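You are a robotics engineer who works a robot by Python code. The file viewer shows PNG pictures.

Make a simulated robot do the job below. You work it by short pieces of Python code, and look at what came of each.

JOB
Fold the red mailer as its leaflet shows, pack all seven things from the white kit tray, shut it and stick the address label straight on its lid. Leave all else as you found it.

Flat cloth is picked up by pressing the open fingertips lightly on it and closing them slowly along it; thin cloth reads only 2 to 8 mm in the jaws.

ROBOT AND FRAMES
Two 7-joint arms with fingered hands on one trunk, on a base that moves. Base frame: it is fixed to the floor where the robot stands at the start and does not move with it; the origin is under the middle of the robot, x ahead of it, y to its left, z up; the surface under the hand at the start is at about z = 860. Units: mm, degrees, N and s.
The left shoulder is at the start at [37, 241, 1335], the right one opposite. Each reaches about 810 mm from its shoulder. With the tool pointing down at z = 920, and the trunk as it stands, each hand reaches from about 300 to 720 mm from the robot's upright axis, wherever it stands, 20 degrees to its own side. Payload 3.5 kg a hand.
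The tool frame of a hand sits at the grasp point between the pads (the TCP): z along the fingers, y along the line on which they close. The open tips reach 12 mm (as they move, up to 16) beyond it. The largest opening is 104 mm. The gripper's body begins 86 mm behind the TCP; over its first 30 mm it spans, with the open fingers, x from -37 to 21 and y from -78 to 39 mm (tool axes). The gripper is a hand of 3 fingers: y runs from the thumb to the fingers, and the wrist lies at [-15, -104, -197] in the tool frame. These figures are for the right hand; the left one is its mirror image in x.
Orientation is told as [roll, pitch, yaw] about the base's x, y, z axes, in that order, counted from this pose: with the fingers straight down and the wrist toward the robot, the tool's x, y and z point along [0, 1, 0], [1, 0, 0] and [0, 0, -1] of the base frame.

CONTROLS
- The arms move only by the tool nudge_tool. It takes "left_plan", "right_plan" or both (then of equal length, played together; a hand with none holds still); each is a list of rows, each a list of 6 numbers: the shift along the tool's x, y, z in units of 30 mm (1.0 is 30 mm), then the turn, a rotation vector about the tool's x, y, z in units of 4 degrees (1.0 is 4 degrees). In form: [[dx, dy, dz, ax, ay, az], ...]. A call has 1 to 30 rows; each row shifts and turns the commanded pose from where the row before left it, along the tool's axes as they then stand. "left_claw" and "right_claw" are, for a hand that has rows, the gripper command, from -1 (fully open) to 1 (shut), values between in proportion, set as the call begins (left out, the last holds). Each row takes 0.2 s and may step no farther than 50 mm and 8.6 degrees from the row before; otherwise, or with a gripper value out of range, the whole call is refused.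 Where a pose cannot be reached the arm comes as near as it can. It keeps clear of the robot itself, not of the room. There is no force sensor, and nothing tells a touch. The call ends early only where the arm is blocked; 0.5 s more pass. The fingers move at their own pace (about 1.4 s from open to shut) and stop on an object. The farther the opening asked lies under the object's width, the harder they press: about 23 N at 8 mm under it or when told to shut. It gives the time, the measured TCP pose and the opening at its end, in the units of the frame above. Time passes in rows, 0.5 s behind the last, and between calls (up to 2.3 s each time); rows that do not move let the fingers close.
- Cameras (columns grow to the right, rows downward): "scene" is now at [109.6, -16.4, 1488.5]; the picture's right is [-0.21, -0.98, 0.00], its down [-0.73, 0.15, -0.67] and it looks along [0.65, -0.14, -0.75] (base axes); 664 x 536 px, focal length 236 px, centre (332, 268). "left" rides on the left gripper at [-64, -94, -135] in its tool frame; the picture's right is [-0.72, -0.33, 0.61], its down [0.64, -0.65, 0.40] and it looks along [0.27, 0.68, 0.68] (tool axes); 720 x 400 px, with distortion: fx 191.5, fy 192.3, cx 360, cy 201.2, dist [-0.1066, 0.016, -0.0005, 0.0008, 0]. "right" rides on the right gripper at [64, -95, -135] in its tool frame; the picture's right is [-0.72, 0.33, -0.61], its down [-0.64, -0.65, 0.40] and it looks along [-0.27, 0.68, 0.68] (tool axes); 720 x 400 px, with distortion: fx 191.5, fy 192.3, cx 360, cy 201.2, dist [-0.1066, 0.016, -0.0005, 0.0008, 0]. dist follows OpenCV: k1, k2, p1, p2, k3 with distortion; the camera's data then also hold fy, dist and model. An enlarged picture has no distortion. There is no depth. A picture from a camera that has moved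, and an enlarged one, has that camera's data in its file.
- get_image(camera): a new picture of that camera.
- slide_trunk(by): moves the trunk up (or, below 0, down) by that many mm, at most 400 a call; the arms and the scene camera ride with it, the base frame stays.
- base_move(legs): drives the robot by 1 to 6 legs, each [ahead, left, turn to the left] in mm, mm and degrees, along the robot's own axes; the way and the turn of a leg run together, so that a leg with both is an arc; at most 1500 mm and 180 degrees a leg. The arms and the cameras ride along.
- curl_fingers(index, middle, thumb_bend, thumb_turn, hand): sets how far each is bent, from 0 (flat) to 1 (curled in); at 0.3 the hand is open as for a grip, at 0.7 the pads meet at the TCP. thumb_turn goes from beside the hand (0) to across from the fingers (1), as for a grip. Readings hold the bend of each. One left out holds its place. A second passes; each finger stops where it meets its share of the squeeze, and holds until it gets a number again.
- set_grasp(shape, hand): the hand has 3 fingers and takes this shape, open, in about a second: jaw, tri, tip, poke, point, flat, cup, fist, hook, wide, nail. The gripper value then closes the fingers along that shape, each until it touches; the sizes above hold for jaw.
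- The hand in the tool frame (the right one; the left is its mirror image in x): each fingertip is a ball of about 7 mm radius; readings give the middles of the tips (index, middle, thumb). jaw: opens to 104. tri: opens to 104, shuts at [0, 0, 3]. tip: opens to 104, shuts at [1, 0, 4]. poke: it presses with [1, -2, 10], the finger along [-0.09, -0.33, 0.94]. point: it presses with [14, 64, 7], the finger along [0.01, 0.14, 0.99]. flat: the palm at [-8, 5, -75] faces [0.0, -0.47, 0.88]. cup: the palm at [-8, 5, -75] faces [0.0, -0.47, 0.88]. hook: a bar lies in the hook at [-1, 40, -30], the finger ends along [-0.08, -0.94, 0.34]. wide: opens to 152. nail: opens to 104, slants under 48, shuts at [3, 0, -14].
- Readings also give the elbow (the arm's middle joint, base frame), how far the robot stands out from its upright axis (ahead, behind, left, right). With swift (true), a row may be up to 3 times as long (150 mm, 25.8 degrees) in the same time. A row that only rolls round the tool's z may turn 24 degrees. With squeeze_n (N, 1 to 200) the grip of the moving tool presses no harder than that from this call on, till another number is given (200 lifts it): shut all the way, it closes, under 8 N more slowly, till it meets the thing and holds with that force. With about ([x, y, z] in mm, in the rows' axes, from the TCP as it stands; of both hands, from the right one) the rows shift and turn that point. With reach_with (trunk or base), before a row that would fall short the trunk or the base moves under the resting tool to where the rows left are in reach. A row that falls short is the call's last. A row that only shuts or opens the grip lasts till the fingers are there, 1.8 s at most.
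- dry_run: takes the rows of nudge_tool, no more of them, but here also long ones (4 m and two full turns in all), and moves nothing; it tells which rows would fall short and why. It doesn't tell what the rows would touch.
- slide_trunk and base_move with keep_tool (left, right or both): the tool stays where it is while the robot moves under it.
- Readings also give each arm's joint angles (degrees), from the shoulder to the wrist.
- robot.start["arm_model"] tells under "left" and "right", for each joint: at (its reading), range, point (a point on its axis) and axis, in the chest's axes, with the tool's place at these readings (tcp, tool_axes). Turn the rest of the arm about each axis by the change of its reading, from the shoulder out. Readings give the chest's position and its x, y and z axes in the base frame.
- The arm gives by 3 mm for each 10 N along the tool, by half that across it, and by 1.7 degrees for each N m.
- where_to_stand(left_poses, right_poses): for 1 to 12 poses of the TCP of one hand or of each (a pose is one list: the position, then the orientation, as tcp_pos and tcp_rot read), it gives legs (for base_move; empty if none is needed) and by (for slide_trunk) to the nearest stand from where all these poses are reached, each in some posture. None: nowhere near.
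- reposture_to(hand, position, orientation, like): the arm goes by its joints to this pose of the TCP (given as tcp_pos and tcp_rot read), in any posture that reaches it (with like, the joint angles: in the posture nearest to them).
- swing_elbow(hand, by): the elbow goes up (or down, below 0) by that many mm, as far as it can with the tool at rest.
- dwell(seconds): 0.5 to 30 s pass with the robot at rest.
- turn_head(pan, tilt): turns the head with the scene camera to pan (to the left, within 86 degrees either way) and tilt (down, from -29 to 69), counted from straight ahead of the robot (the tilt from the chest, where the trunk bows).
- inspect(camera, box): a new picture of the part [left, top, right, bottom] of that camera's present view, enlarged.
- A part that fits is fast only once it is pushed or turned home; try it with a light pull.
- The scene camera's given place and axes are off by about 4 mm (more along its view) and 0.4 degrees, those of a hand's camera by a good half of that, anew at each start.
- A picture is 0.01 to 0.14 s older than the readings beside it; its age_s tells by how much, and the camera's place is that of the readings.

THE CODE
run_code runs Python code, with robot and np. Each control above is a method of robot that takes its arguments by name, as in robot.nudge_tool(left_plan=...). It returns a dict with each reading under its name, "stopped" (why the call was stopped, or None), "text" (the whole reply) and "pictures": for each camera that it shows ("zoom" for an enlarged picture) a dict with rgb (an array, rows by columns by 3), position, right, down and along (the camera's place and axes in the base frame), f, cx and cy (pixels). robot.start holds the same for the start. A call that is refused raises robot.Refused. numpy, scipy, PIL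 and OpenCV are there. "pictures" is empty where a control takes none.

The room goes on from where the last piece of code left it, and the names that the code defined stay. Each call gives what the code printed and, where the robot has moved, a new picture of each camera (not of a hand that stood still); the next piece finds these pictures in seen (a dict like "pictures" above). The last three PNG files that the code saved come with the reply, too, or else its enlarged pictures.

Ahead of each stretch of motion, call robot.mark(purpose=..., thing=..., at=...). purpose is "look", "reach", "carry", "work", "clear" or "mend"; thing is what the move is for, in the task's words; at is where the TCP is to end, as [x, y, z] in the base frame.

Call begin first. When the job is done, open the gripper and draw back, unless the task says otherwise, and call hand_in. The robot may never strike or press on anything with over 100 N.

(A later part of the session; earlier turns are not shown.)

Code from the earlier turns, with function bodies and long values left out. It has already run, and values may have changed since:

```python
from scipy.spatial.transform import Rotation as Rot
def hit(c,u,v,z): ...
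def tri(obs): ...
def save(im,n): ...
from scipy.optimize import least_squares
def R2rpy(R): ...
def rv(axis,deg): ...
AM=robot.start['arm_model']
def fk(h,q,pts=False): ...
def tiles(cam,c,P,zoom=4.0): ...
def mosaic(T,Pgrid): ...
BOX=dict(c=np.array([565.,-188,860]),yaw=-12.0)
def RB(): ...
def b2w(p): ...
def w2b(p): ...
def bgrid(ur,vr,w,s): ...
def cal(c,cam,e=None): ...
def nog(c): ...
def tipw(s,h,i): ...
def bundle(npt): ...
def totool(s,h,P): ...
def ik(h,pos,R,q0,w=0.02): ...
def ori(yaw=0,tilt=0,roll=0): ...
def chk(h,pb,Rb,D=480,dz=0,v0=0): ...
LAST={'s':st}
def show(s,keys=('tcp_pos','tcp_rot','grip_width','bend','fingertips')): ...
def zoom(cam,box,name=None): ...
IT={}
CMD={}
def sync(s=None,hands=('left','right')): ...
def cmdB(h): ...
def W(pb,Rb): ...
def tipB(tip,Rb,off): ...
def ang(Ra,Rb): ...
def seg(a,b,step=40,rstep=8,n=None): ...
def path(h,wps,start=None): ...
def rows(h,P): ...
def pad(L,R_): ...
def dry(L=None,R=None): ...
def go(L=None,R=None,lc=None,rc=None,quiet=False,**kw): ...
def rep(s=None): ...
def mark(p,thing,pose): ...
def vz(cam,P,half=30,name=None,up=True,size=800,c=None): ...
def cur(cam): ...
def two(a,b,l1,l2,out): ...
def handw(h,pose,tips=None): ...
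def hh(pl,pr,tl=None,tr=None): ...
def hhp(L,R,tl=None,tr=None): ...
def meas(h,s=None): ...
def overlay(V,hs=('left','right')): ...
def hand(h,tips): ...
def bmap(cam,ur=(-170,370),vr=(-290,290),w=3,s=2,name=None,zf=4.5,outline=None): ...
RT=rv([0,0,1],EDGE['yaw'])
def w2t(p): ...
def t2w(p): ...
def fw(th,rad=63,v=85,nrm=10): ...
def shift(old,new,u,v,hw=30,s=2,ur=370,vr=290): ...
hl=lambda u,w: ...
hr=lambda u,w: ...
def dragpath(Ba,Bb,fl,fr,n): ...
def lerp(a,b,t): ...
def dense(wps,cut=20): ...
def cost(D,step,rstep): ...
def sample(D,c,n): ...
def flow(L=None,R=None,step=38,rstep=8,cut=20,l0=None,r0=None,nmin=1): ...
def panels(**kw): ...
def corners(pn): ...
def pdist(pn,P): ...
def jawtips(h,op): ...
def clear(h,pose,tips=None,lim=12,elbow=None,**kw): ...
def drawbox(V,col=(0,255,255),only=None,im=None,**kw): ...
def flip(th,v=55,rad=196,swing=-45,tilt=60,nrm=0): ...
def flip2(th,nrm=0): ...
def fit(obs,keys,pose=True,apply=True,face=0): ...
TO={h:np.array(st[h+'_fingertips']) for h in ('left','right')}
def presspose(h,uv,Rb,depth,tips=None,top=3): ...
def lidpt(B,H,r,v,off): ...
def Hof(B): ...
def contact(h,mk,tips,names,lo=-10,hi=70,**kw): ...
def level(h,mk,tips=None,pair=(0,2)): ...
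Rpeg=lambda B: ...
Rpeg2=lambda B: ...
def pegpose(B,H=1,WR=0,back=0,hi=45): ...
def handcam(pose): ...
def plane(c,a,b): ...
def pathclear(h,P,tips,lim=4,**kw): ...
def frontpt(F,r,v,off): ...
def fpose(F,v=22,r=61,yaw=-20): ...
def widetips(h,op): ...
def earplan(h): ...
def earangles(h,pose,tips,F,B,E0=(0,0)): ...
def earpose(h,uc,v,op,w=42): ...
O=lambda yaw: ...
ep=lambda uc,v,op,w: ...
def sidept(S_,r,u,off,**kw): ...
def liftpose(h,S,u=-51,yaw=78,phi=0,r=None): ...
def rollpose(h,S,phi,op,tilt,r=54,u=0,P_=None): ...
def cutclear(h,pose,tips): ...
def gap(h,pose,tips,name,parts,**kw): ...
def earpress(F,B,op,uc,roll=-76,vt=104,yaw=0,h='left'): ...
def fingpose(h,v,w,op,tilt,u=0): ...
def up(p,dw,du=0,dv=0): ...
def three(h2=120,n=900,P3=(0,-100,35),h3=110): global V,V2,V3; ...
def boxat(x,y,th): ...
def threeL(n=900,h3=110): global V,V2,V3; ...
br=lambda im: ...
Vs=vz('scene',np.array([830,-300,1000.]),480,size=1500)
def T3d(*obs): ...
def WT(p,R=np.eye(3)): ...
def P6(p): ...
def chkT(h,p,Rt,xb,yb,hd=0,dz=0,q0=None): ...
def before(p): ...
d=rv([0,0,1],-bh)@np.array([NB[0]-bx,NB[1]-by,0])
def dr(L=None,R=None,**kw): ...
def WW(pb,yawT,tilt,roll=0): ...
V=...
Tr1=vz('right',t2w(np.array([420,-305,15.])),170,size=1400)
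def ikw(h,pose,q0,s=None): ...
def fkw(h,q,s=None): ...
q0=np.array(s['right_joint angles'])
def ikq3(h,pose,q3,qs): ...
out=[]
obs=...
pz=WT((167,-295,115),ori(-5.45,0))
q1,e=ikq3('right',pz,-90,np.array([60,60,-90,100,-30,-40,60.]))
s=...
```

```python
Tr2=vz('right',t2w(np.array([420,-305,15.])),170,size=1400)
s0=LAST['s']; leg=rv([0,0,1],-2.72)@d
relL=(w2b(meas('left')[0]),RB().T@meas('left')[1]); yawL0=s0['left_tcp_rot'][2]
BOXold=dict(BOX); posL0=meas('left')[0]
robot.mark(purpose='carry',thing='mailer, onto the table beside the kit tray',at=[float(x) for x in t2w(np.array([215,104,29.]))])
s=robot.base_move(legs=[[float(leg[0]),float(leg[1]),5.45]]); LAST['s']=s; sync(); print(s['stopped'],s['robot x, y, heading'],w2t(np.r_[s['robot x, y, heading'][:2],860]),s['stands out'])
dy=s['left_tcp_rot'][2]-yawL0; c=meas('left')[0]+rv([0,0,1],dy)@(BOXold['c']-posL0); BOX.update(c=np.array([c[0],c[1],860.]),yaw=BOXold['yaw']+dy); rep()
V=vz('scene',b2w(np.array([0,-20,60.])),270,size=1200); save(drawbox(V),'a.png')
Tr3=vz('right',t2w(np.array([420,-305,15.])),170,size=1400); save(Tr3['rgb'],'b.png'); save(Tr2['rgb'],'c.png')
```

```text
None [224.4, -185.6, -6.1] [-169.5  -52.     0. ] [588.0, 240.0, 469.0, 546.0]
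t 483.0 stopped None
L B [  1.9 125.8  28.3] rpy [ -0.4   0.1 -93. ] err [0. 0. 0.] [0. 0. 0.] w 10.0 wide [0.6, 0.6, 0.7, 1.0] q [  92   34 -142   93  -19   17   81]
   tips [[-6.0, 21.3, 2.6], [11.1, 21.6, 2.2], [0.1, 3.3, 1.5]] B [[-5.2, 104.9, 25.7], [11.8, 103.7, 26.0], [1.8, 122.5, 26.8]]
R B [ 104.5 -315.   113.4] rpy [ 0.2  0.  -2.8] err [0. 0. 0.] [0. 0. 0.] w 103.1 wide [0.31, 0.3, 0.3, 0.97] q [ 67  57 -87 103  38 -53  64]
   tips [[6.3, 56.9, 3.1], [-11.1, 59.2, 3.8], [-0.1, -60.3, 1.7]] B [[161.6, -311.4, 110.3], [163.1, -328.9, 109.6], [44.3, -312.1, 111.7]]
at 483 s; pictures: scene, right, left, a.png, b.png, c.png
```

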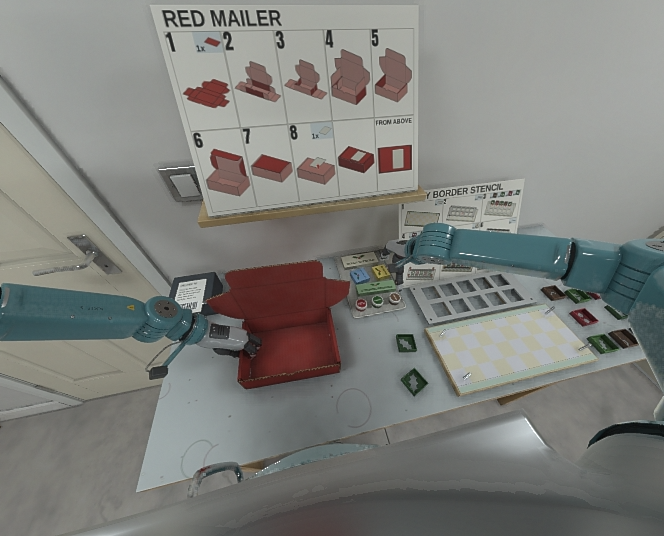

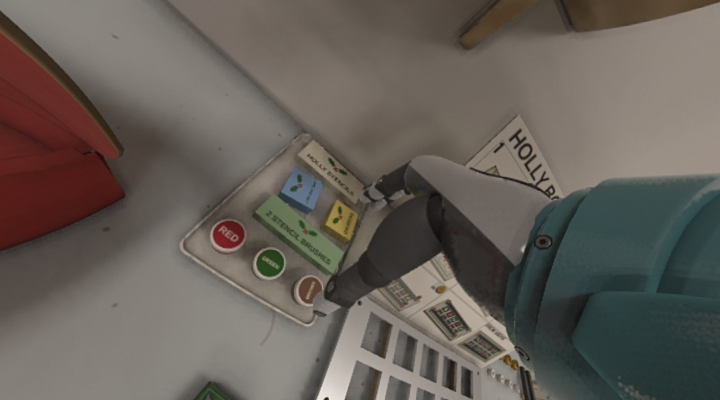

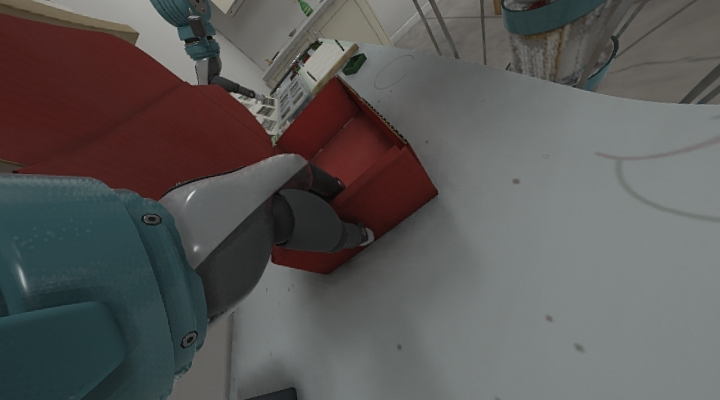

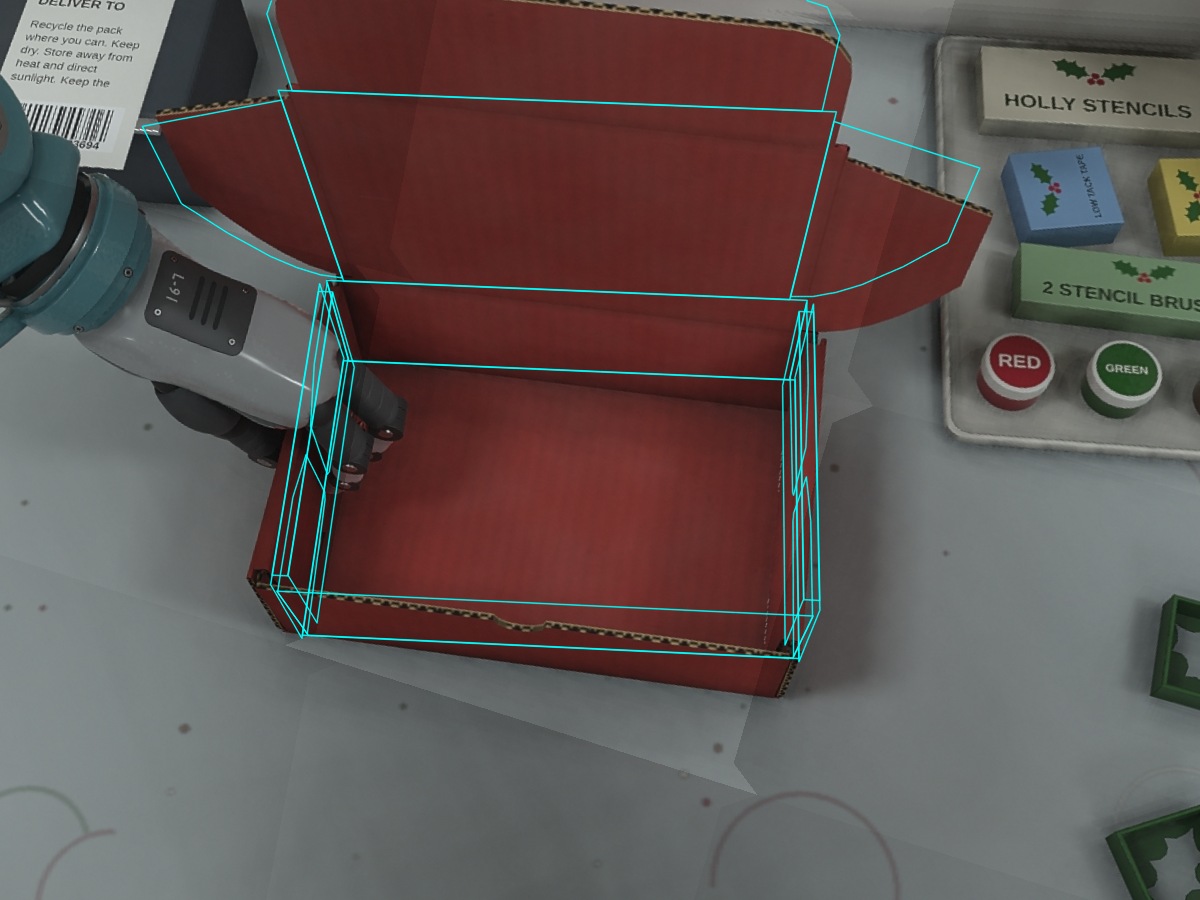

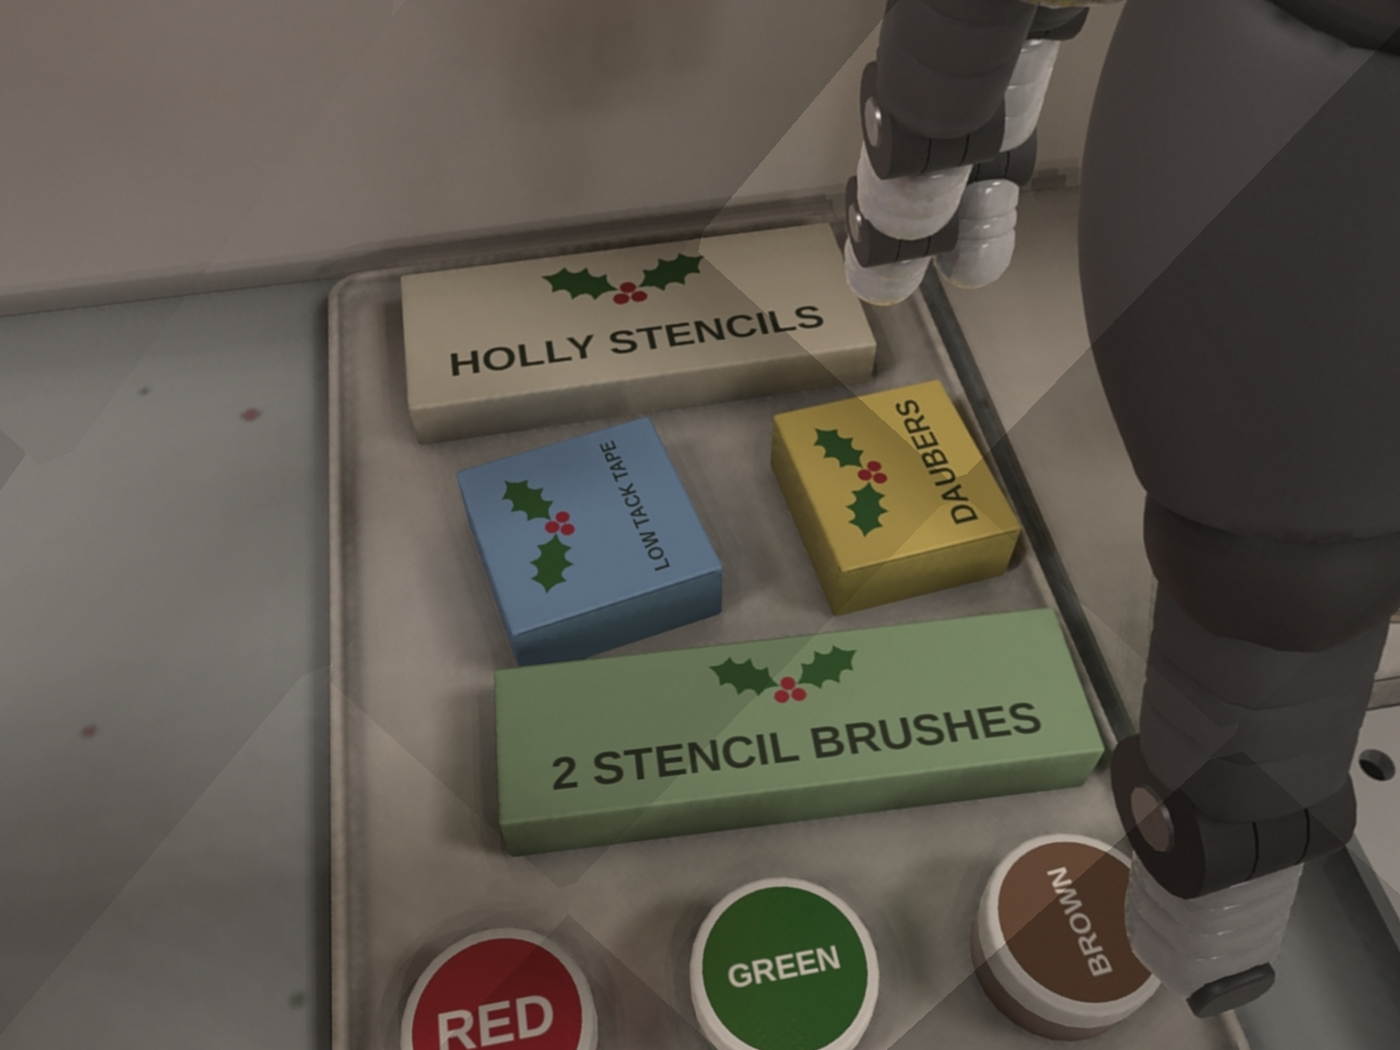

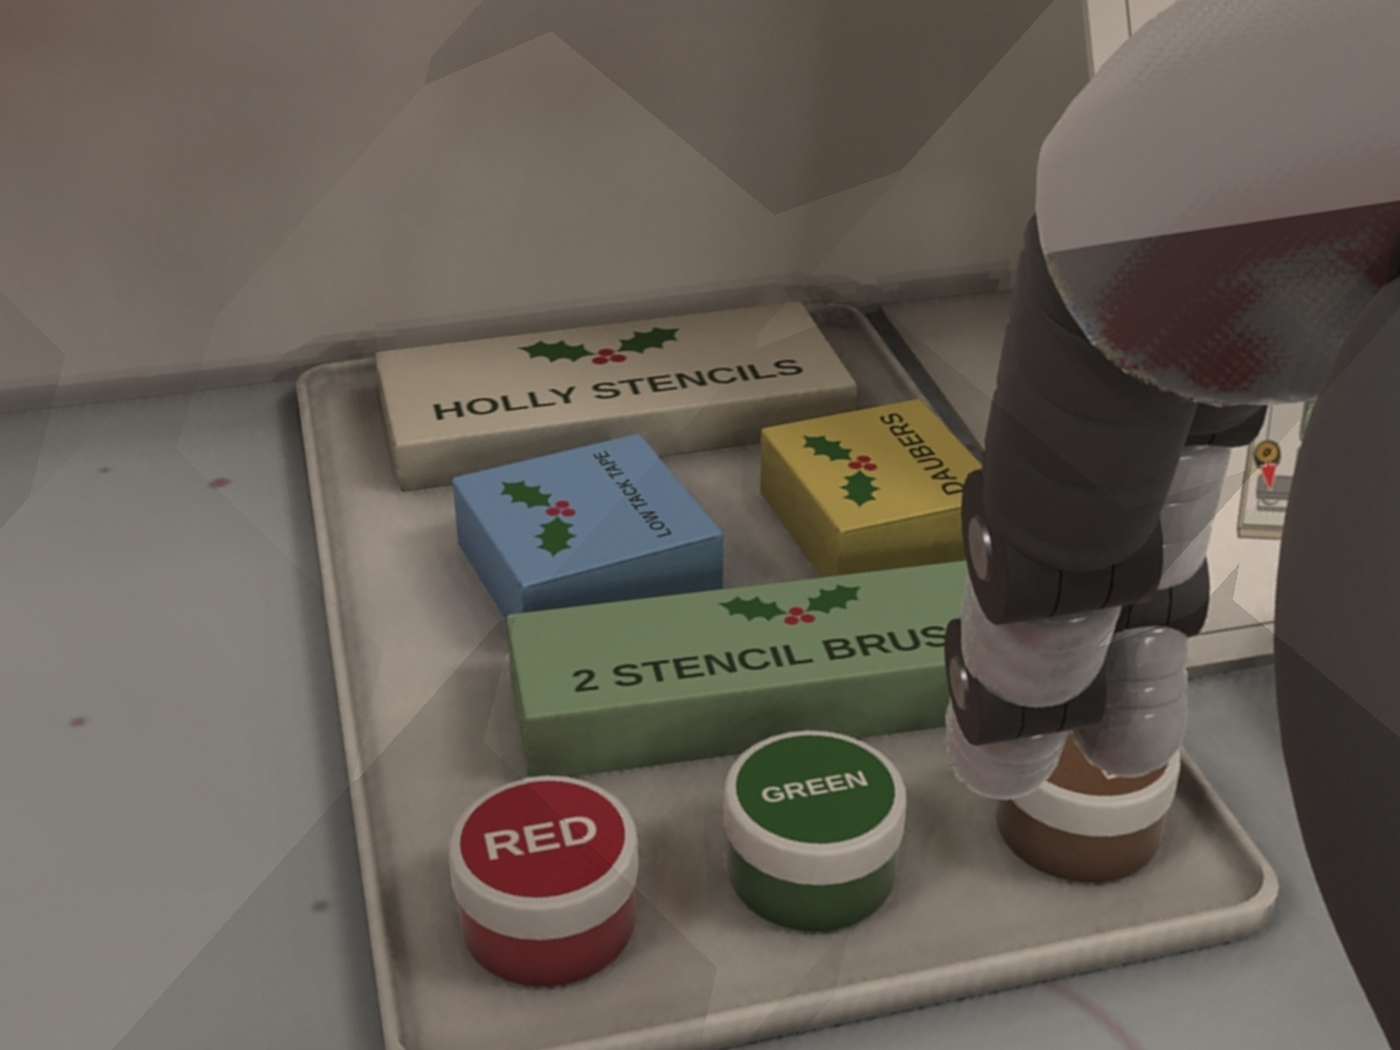

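```python
obs=[(V,'front',(68.7,112.7),(257,586)),(V,'front',(68.7,-112.7),(790,652)),(V,'wingL',(59.5,117.5),(158,115)),(V,'wingR',(59.5,117.5),(991,213)),(V,'wingR',(0,138),(849,160)),(V,'outerR',(0,-75.3),(780,697)),(V,'outerR',(69.5,75.3,-1.5),(826,340)),(V,'outerL',(0,-75.3),(284,630)),(V,'outerL',(69.5,-75.3,-1.5),(248,577))]
fit(obs,['F','H']); print(w2t(BOX['c']),BOX['yaw']+6.15)
px3={'stencils':[(401,277),(829,224),(875,343),(411,411)],'tape':[(458,473),(651,418),(721,568),(512,635)],'daubers':[(773,416),(939,380),(1020,531),(839,571)],'brushes':[(495,672),(1053,609),(1103,748),(501,824)]}
px1={'stencils':[(481,332),(921,341),(929,423),(455,416)],'tape':[(479,448),(675,436),(701,535),(487,546)],'daubers':[(796,449),(975,446),(1006,546),(812,549)],'brushes':[(462,574),(1016,603),(1018,693),(431,657)]}
px2={'stencils':[(376,353),(801,302),(857,387),(393,446)],'tape':[(453,480),(640,435),(723,533),(524,586)],'daubers':[(762,427),(916,400),None,(838,534)],'brushes':[(508,616),None,None,(524,718)]}
for k in px3:
    for i in range(4):
        o=[(Tr3,*px3[k][i]),(Tr1,*px1[k][i])]+([(Tr2,*px2[k][i])] if px2[k][i] else [])
        p,r=tri(o); print(k,w2t(p).round(1),r,'old',w2t(IT[k][i]).round(1),'hit',w2t(hit(Tr3,*px3[k][i],IT[k][i][2])).round(1))
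print('green',[w2t(x).round(1) for x in (tri([(Tr3,783,968),(Tr1,643,757),(Tr2,815,787)])[0],IT['green'])])
print('rim',w2t(tri([(Tr3,337,285),(Tr2,304,372)])[0]),w2t(tri([(Tr1,1075,945),(Tr2,1262,898)])[0]))
print('wall',[w2t(hit(Tr3,*p,860)).round(1) for p in ((0,316),(300,281),(1070,187))],[w2t(hit(Tr2,*p,860)).round(1) for p in ((0,412),(280,376),(1000,291))])
Ts=vz('scene',t2w(np.array([410,-305,15.])),170,size=1400); save(Ts['rgb'],'a.png')
Tz=vz('right',t2w(np.array([525,-235,10.])),45,size=1000); save(Tz['rgb'],'b.png')
```

```text
shift [-7.8  1.9 -5. ] {'F': 86.8, 'H': 6.9} res [0.8 1.  0.5 1.  1.7 0.4 0.9 0.8 0.2]
[215.4 -27.7   0. ] -2.1891945740930776
stencils [ 517.2 -236.3   19.6] [0.3, 0.4, 0.7] old [ 519.4 -236.7   18.2] hit [ 518.4 -236.3   18.2]
stencils [ 518.9 -360.5   19.6] [0.4, 0.4, 0.8] old [ 518.5 -361.8   18.2] hit [ 520.  -361.    18.2]
stencils [ 469.6 -361.4   18.8] [0.2, 0.3, 0.3] old [ 469.2 -361.3   18.2] hit [ 469.9 -361.7   18.2]
stencils [ 467.3 -236.9   18.4] [0.9, 0.5, 1.4] old [ 467.7 -235.7   18.2] hit [ 466.6 -237.5   18.2]
tape [ 438.8 -248.5   24.4] [0.6, 0.3, 0.6] old [ 438.  -246.8   23.8] hit [ 439.  -249.    23.8]
tape [ 448.  -296.9   24.8] [0.6, 0.4, 0.7] old [ 447.9 -298.1   23.8] hit [ 448.5 -297.5   23.8]
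tape [ 400.9 -306.3   24.1] [0.4, 0.6, 0.9] old [ 400.1 -305.7   23.8] hit [ 400.7 -306.5   23.8]
tape [ 390.3 -258.    25.3] [0.3, 0.3, 0.5] old [ 390.6 -255.5   23.8] hit [ 391.  -258.2   23.8]
daubers [ 443.3 -327.4   25. ] [0.3, 0.7, 1.0] old [ 445.6 -327.2   22.4] hit [ 445.1 -328.1   22.4]
daubers [ 449.7 -371.8   23.5] [0.9, 0.5, 1.4] old [ 449.9 -372.9   22.4] hit [ 449.9 -372.9   22.4]
daubers [ 398.5 -376.7   24.6] [0.1, 0.1] old [ 401.3 -377.7   22.4] hit [ 399.9 -377.6   22.4]
daubers [ 395.2 -332.3   24.2] [0.4, 0.1, 0.5] old [ 396.7 -331.8   22.4] hit [ 396.1 -333.1   22.4]
brushes [ 383.7 -253.3   22.1] [0.4, 0.7, 0.9] old [ 384.1 -252.7   21.2] hit [ 384.  -253.6   21.2]
brushes [ 378.1 -377.9   22.2] [0.1, 0.1] old [ 377.7 -377.3   21.2] hit [ 378.6 -378.3   21.2]
brushes [ 343.8 -376.3   21.8] [0.1, 0.1] old [ 344.1 -376.3   21.2] hit [ 344.1 -376.7   21.2]
brushes [ 349.1 -251.9   22.2] [0.7, 0.5, 1.1] old [ 350.5 -251.9   21.2] hit [ 349.  -252.3   21.2]
green [array([ 310.6, -300.9,   27. ]), array([ 310.1, -299.9,   26.7])]
rim [ 526.3 -216.4   11.7] [ 286.2 -384.2    3.7]
wall [array([ 543. , -115.5,    0. ]), array([ 543.3, -202.9,    0. ]), array([ 545.9, -449.8,    0. ])] [array([ 545.8, -129.9,    0. ]), array([ 548.1, -208.6,    0. ]), array([ 549.8, -436.8,    0. ])]
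at 483 s; pictures: a.png, b.png
```

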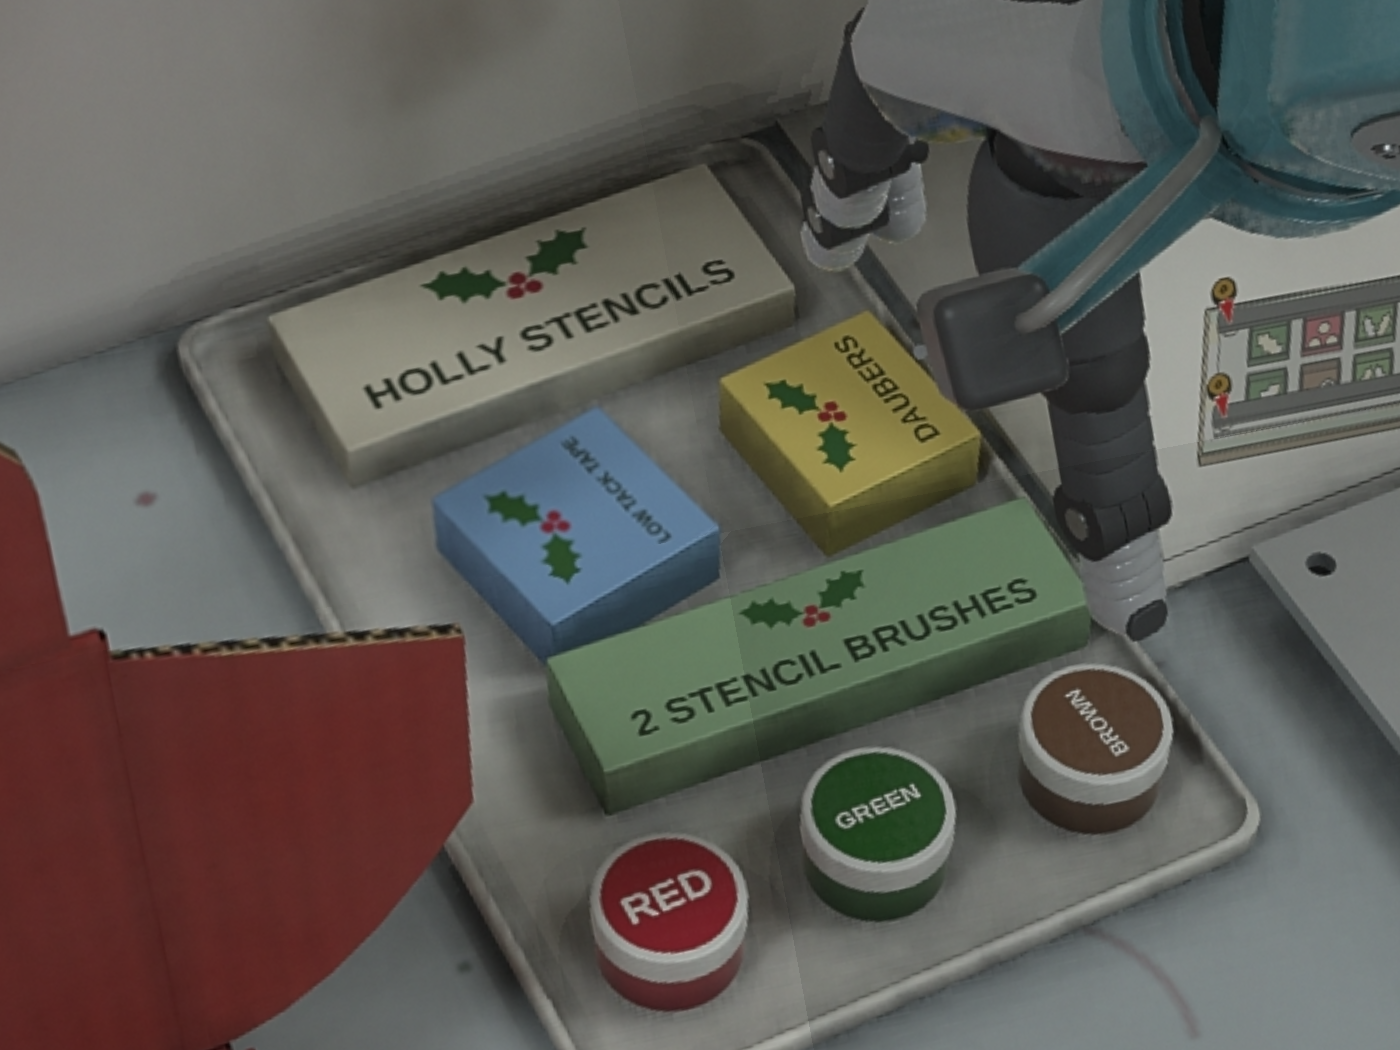

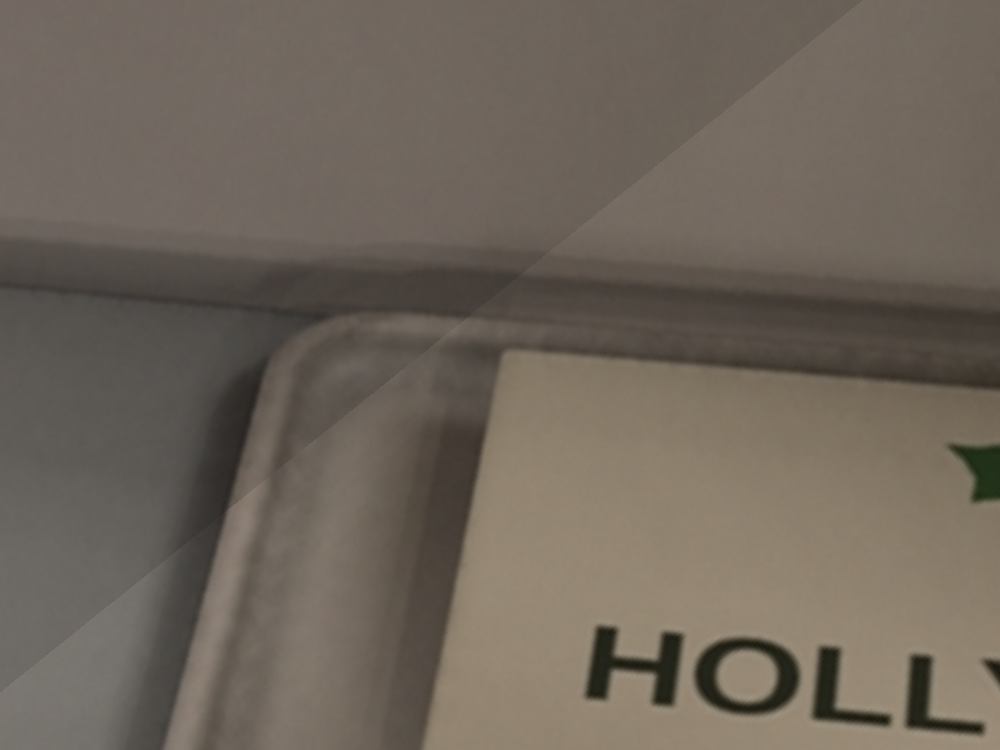

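```python
for op in (40,55):
    S_=hand('right',widetips('right',op))
    for grp in ('index','thumb'):
        P=np.array([p for n,p,r in S_ if n.startswith(grp)]); r=np.array([r for n,p,r in S_ if n.startswith(grp)])
        print(op,grp,[(z,round(float(max([abs(p[1])+np.sqrt(max(rr*rr-(p[2]-z)**2,0)) if abs(p[2]-z)<rr else 0 for p,rr in zip(P,r)]))-op/2,1)) for z in (9,4,-2,-8,-14,-20,-28,-36,-45,-60,-75)])
Tz=vz('scene',meas('right')[0]+[0,0,30],90,size=1000); save(Tz['rgb'],'b.png')
Tz=vz('left',meas('right')[0]+[0,0,40],110,size=1000); save(Tz['rgb'],'a.png')
```

```text
40 index [(9, 13.2), (4, 18.7), (-2, 25.1), (-8, 27.6), (-14, 27.5), (-20, 28.9), (-28, 30.1), (-36, 28.1), (-45, 25.2), (-60, 19.2), (-75, 11.6)]
40 thumb [(9, 14.2), (4, 16.1), (-2, 19.3), (-8, 22.3), (-14, 25.3), (-20, 25.5), (-28, 25.5), (-36, 24.6), (-45, 28.6), (-60, 26.4), (-75, 25.8)]
55 index [(9, 13.1), (4, 16.8), (-2, 21.3), (-8, 25.7), (-14, 24.6), (-20, 26.1), (-28, 25.6), (-36, 25.2), (-45, 20.7), (-60, 14.0), (-75, 5.5)]
55 thumb [(9, 14.1), (4, 16.1), (-2, 18.6), (-8, 21.0), (-14, 23.2), (-20, 23.9), (-28, 22.9), (-36, 21.1), (-45, 24.4), (-60, 22.3), (-75, 20.8)]
at 483 s; pictures: b.png, a.png
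```

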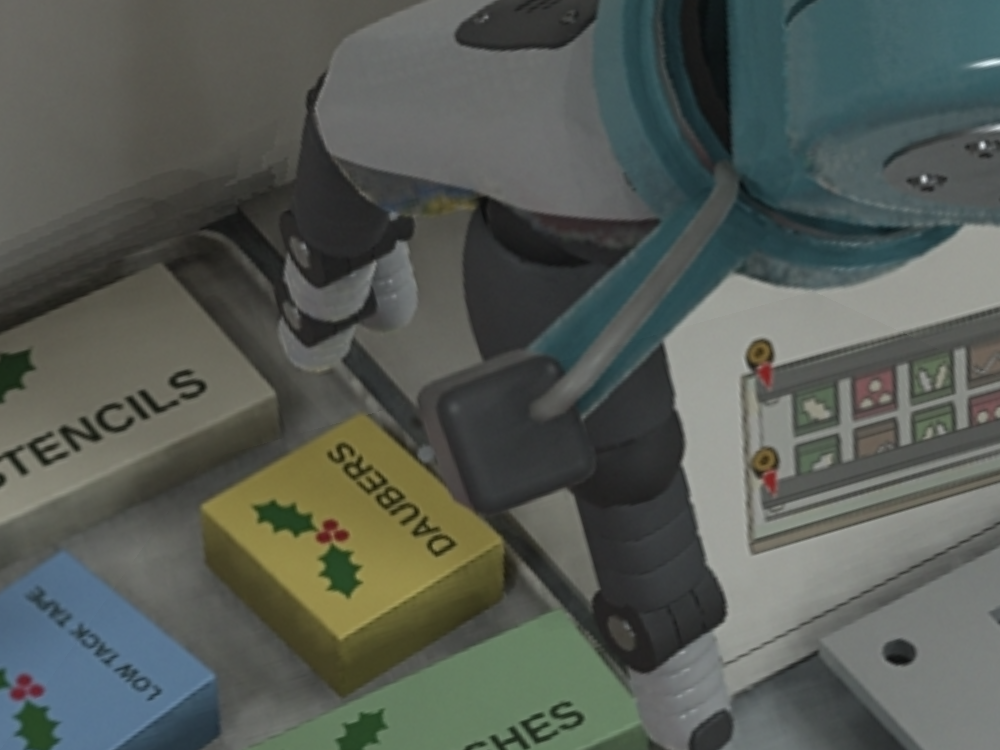

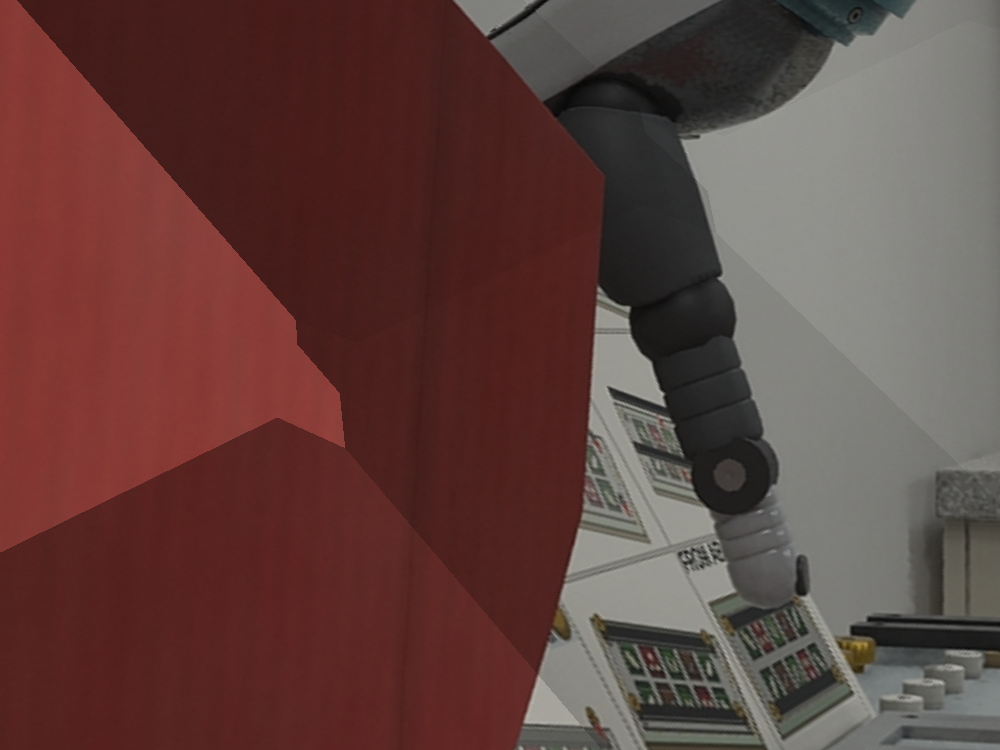

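```python
Vs2=vz('scene',np.array([830,-300,1000.]),480,size=1500); save(Vs2['rgb'],'a.png')
Tf=vz('right',t2w(np.array([282,-225,5.])),40,size=900); Tg=vz('left',t2w(np.array([450,-420,100.])),200,size=900); save(np.hstack([Tf['rgb'],Tg['rgb']]),'b.png')
print([w2t(tri([(Tr3,783,968),(Ts,877,806)])[0]).round(1),w2t(tri([(Tr3,337,285),(Ts,190,337)])[0]).round(1),w2t(tri([(Tr2,1262,893),(Ts,1252,822)])[0]).round(1),w2t(tri([(Tr1,1073,940),(Ts,1252,822)])[0]).round(1)])
print('pots',[w2t(tri([(Tr1,*a),(Ts,*b)])[0]).round(1) for a,b in (((378,748),(668,894)),((643,757),(877,806)),((930,770),(1096,719)))])
print('leaflet bl',w2t(hit(Tr1,1090,745,861)),w2t(hit(Ts,1170,555,861)))
```

```text
[array([ 310.9, -300.9,   25.3]), array([ 527.6, -216.6,   10.5]), array([ 277.2, -378. ,   14.2]), array([ 279.8, -382. ,   10.3])]
pots [array([ 310.4, -248.6,   25.9]), array([ 311.3, -300.8,   25.5]), array([ 310.5, -356.7,   25.8])]
leaflet bl [ 355.1 -394.1    1. ] [ 361.1 -410.     1. ]
at 483 s; pictures: a.png, b.png
```

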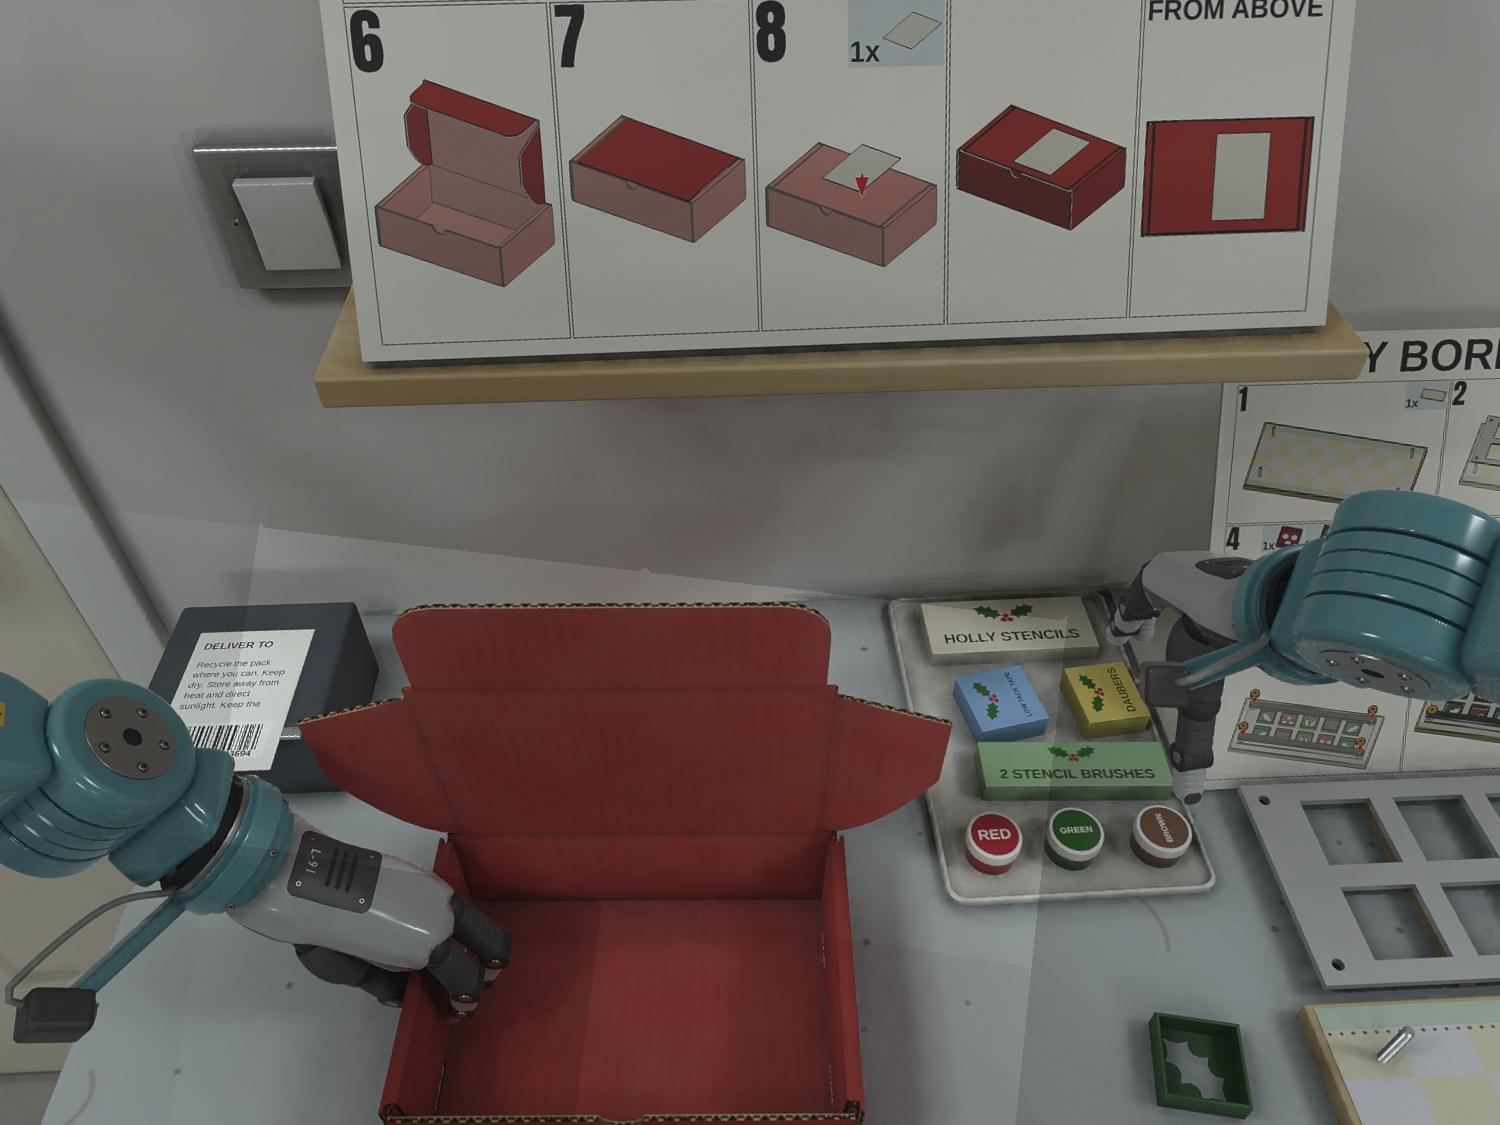

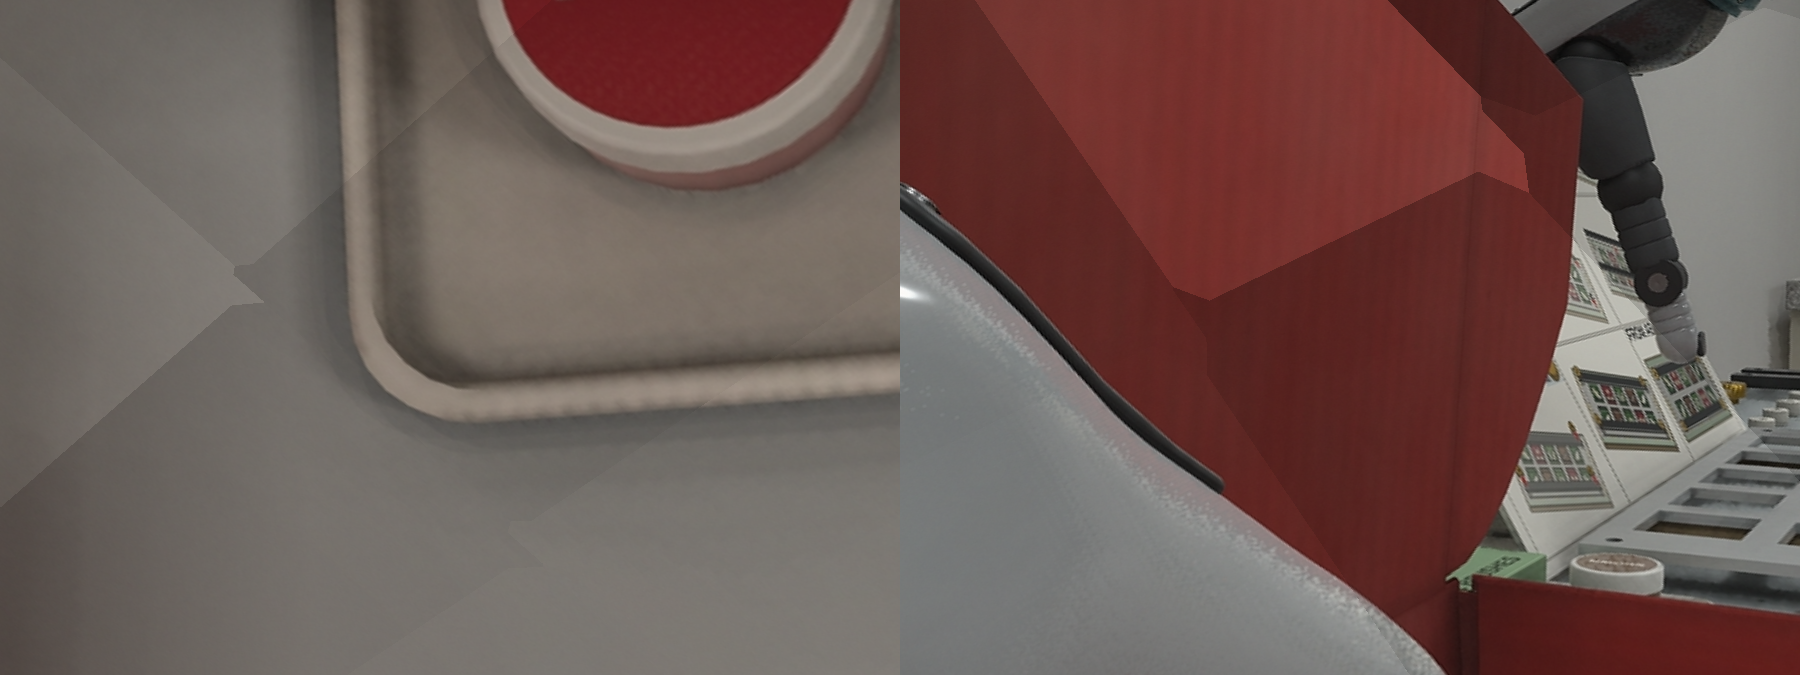

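```python
print('switch',w2t(tri([(Vs,199,174),(Vs2,194,148)])[0]),w2t(tri([(Vs,232,314),(Vs2,240,288)])[0]),'shelf L',w2t(tri([(Vs,374,352),(Vs2,315,381)])[0]),'R',w2t(tri([(Vs,1310,282),(Vs2,1367,350)])[0]))
# things: world centre of the base, world yaw, size (x,y,height), round?
def TH_(x,y,yaw,sx,sy,top,rnd=False): return dict(p=t2w(np.array([x,y,2.5])),R=RT@rv([0,0,1],yaw),s=np.array([sx,sy,top-2.5]),rnd=rnd)
K={'red':TH_(310.2,-248.5,0,35,35,26.5,True),'green':TH_(310.8,-300.6,0,35,35,26.5,True),'brown':TH_(310,-356.2,0,35,35,26.5,True),
   'brushes':TH_(363.7,-314.8,-2.5,34.5,124.5,22),'tape':TH_(419.5,-277.4,11.5,48.3,49.5,24.5),'daubers':TH_(421.9,-352.2,6,49.5,45,24),'stencils':TH_(493.3,-298.8,0.8,49.5,124.5,19)}
def sdb(X,half): q=abs(X)-half; return np.linalg.norm(np.maximum(q,0),axis=1)+np.minimum(q.max(1),0)
def sdK(k,P):
    X=(P-k['p'])@k['R']-[0,0,k['s'][2]/2]
    if k['rnd']: X=np.c_[np.hypot(X[:,0],X[:,1]),X[:,2]]; return sdb(X,k['s'][[0,2]]/2)
    return sdb(X,k['s']/2)
def boxT(Pt,lo,hi): lo=np.array(lo,float);hi=np.array(hi,float); return sdb(Pt-(lo+hi)/2,(hi-lo)/2)
def room(P):
    Pt=w2t(P); o={}
    o['wall']=544-Pt[:,0]; o['shelf']=boxT(Pt,(336,-370,346),(560,90,700)); o['tray']=boxT(Pt,(277,-388,0),(531,-213,2.5))
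    o['rim']=np.min([boxT(Pt,(277,-388,0),(281,-213,10.5)),boxT(Pt,(526,-388,0),(531,-213,10.5)),boxT(Pt,(277,-217,0),(531,-213,10.5)),boxT(Pt,(277,-388,0),(531,-384,10.5))],0)
    a=np.array([122,0,232.]); a/=np.linalg.norm(a); n=np.array([a[2],0,-a[0]]); X=Pt-[355,-394,0]; o['leaflet2']=boxT(np.c_[X@a,X[:,1],X@n],(0,-400,0),(300,0,4))
    o['disp']=boxT(Pt,(378,172,0),(515,296,80)); o['cutters']=np.minimum(boxT(Pt,(138,-365,0),(198,-298,25)),boxT(Pt,(30,-380,0),(115,-295,25))); o['jig']=boxT(Pt,(20,-900,0),(355,-390,50))
    for k,v in K.items(): o[k]=sdK(v,P)
    return o
def dens(h,pose,tips):
    nm,P,r=handw(h,pose,tips); N=list(nm);Q=list(P);Rr=list(r)
    for i in range(len(nm)-1):
        if nm[i]==nm[i+1] and np.linalg.norm(P[i]-P[i+1])<30: N.append(nm[i]);Q.append((P[i]+P[i+1])/2);Rr.append((r[i]+r[i+1])/2)
    return N,np.array(Q),np.array(Rr)
def kpts(k):
    sx,sy,sz=k['s']
    if k['rnd']: a=np.linspace(0,2*np.pi,17)[:-1]; xy=np.c_[np.cos(a),np.sin(a)]*sx/2
    else: t=np.linspace(-.5,.5,9); xy=np.r_[np.c_[t*sx,t*0+sy/2],np.c_[t*sx,t*0-sy/2],np.c_[t*0+sx/2,t*sy],np.c_[t*0-sx/2,t*sy]]
    return np.concatenate([np.c_[xy,np.full(len(xy),z)] for z in (0,sz)])@k['R'].T+k['p']
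def moved(k,g,p): Q=p[1]@g[1].T; return dict(k,p=p[0]+Q@(k['p']-g[0]),R=Q@k['R'])
def allclear(h,Ps,tips,lim=6,skip=(),held=None,**kw):
    res={}
    def put(key,v,i):
        if v<lim and v<res.get(key,(99,))[0]: res[key]=(round(float(v),1),i)
    Pn=panels(**kw)
    for i,p in enumerate(Ps):
        nm,P,r=dens(h,p,tips)
        if held: Q=kpts(moved(K[held[0]],held[1],p)); P=np.r_[P,Q]; r=np.r_[r,np.zeros(len(Q))]; nm=nm+['HELD']*len(Q)
        nm=np.array(nm); D=room(P); Pb=w2b(P); D['table']=np.where(w2t(P)[:,0]>-r,Pb[:,2],99+r)
        for k_,pn in Pn.items():
            if not k_.startswith('ear'): D[k_]=pdist(pn,Pb)
        for k_,d_ in D.items():
            if k_ in skip or (held and k_==held[0]): continue
            d_=d_-r
            for m in (nm=='HELD',nm!='HELD'):
                if m.any(): j=np.where(m)[0][d_[m].argmin()]; put(k_+':'+nm[j],d_[j],i)
    return res
# red pot
g=WT((310.2-2,-248.5+1,25.5),ori(12,0)); print(allclear('right',[g],widetips('right',48)))
for u in (-26,-28,-30): print(u,allclear('right',[W((u,50,26),ori(0,0))],widetips('right',41)))
```

```text
switch [535.6 194.9 377.5] [532.2 195.9 294.6] shelf L [340.3  89.7 358.5] R [ 343.3 -369.8  358. ]
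{'rim:thumbtip': (2.8, 0), 'red:indextip': (5.9, 0), 'brushes:middletip': (-1.9, 0)}
-26 {'front:thumb': (1.5, 0)}
-28 {'front:thumb': (-0.3, 0)}
-30 {'front:thumb': (-2.1, 0)}
at 483 s; pictures: none, as the robot has not moved
```

```python
K0={k:dict(v) for k,v in K.items()}
def potgrip(name,yaw,op,dy,w=24.5,tilt=0):
    c=w2t(K[name]['p']); Rb=ori(yaw,tilt); return WT(np.array([c[0],c[1],w])+Rb@np.array([1.5,dy,0]),Rb)
for name in ('red','green','brown'):
    out=[]
    for yaw in (0,12,24,34):
        for op in (42,48,56):
            for dy in (-1,-3,-5,-7,-9,-11):
              for tilt in (0,6):
                c=allclear('right',[potgrip(name,yaw,op,dy,24.5,tilt)],widetips('right',op),lim=8)
                out.append((min([v[0] for v in c.values()]+[8]),yaw,op,dy,tilt,c))
    out.sort(key=lambda x:-x[0]); print(name)
    for o in out[:4]+[o for o in out if o[1]<=12][:2]: print('  ',o)
    K.pop(name)
K={k:dict(v) for k,v in K0.items()}
```

```text
red
   (3.1, 0, 56, -9, 6, {'rim:thumbtip': (3.6, 0), 'red:indextip': (3.1, 0), 'brushes:middletip': (3.2, 0), 'table:thumbtip': (7.8, 0)})
   (2.8, 24, 56, -9, 0, {'rim:thumbtip': (4.6, 0), 'red:indextip': (2.8, 0), 'brushes:middletip': (3.0, 0)})
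   (2.8, 34, 56, -9, 0, {'rim:thumbtip': (2.8, 0), 'red:indextip': (2.8, 0), 'brushes:middletip': (7.5, 0)})
   (2.5, 34, 42, -1, 0, {'rim:thumbtip': (2.5, 0), 'red:thumbtip': (3.4, 0), 'brushes:middletip': (7.4, 0)})
   (3.1, 0, 56, -9, 6, {'rim:thumbtip': (3.6, 0), 'red:indextip': (3.1, 0), 'brushes:middletip': (3.2, 0), 'table:thumbtip': (7.8, 0)})
   (2.2, 12, 56, -9, 6, {'rim:thumbtip': (3.0, 0), 'red:indextip': (3.1, 0), 'brushes:middletip': (2.2, 0), 'table:thumbtip': (7.8, 0)})
green
   (1.2, 0, 56, -11, 6, {'rim:thumbtip': (4.7, 0), 'green:indextip': (1.2, 0), 'brushes:middletip': (2.3, 0), 'table:thumbtip': (7.6, 0)})
   (1.2, 12, 56, -11, 6, {'rim:thumbtip': (4.1, 0), 'green:indextip': (1.2, 0), 'brushes:middletip': (1.2, 0), 'table:thumbtip': (7.6, 0)})
   (1.2, 24, 56, -11, 6, {'tray:thumbtip': (7.6, 0), 'rim:thumbtip': (1.8, 0), 'green:indextip': (1.2, 0), 'brushes:middletip': (1.3, 0), 'table:thumbtip': (7.6, 0)})
   (0.6, 0, 56, -9, 6, {'rim:thumbtip': (3.1, 0), 'green:indextip': (3.1, 0), 'brushes:middletip': (0.6, 0), 'table:thumbtip': (7.8, 0)})
   (1.2, 0, 56, -11, 6, {'rim:thumbtip': (4.7, 0), 'green:indextip': (1.2, 0), 'brushes:middletip': (2.3, 0), 'table:thumbtip': (7.6, 0)})
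   (1.2, 12, 56, -11, 6, {'rim:thumbtip': (4.1, 0), 'green:indextip': (1.2, 0), 'brushes:middletip': (1.2, 0), 'table:thumbtip': (7.6, 0)})
brown
   (0.8, 0, 56, -11, 6, {'rim:thumbtip': (5.5, 0), 'brown:indextip': (1.2, 0), 'brushes:middletip': (0.8, 0), 'table:thumbtip': (7.6, 0)})
   (-0.1, 24, 56, -11, 6, {'rim:thumbtip': (2.5, 0), 'jig:thumb': (2.6, 0), 'brown:indextip': (1.2, 0), 'brushes:middletip': (-0.1, 0), 'table:thumbtip': (7.6, 0)})
   (-0.2, 12, 56, -11, 6, {'rim:thumbtip': (4.8, 0), 'brown:indextip': (1.2, 0), 'brushes:middletip': (-0.2, 0), 'table:thumbtip': (7.6, 0)})
   (-0.5, 0, 48, -7, 6, {'tray:thumbtip': (6.7, 0), 'rim:thumbtip': (-0.5, 0), 'brown:indextip': (1.2, 0), 'brushes:middletip': (0.5, 0)})
   (0.8, 0, 56, -11, 6, {'rim:thumbtip': (5.5, 0), 'brown:indextip': (1.2, 0), 'brushes:middletip': (0.8, 0), 'table:thumbtip': (7.6, 0)})
   (-0.2, 12, 56, -11, 6, {'rim:thumbtip': (4.8, 0), 'brown:indextip': (1.2, 0), 'brushes:middletip': (-0.2, 0), 'table:thumbtip': (7.6, 0)})
at 483 s; pictures: none, as the robot has not moved
```

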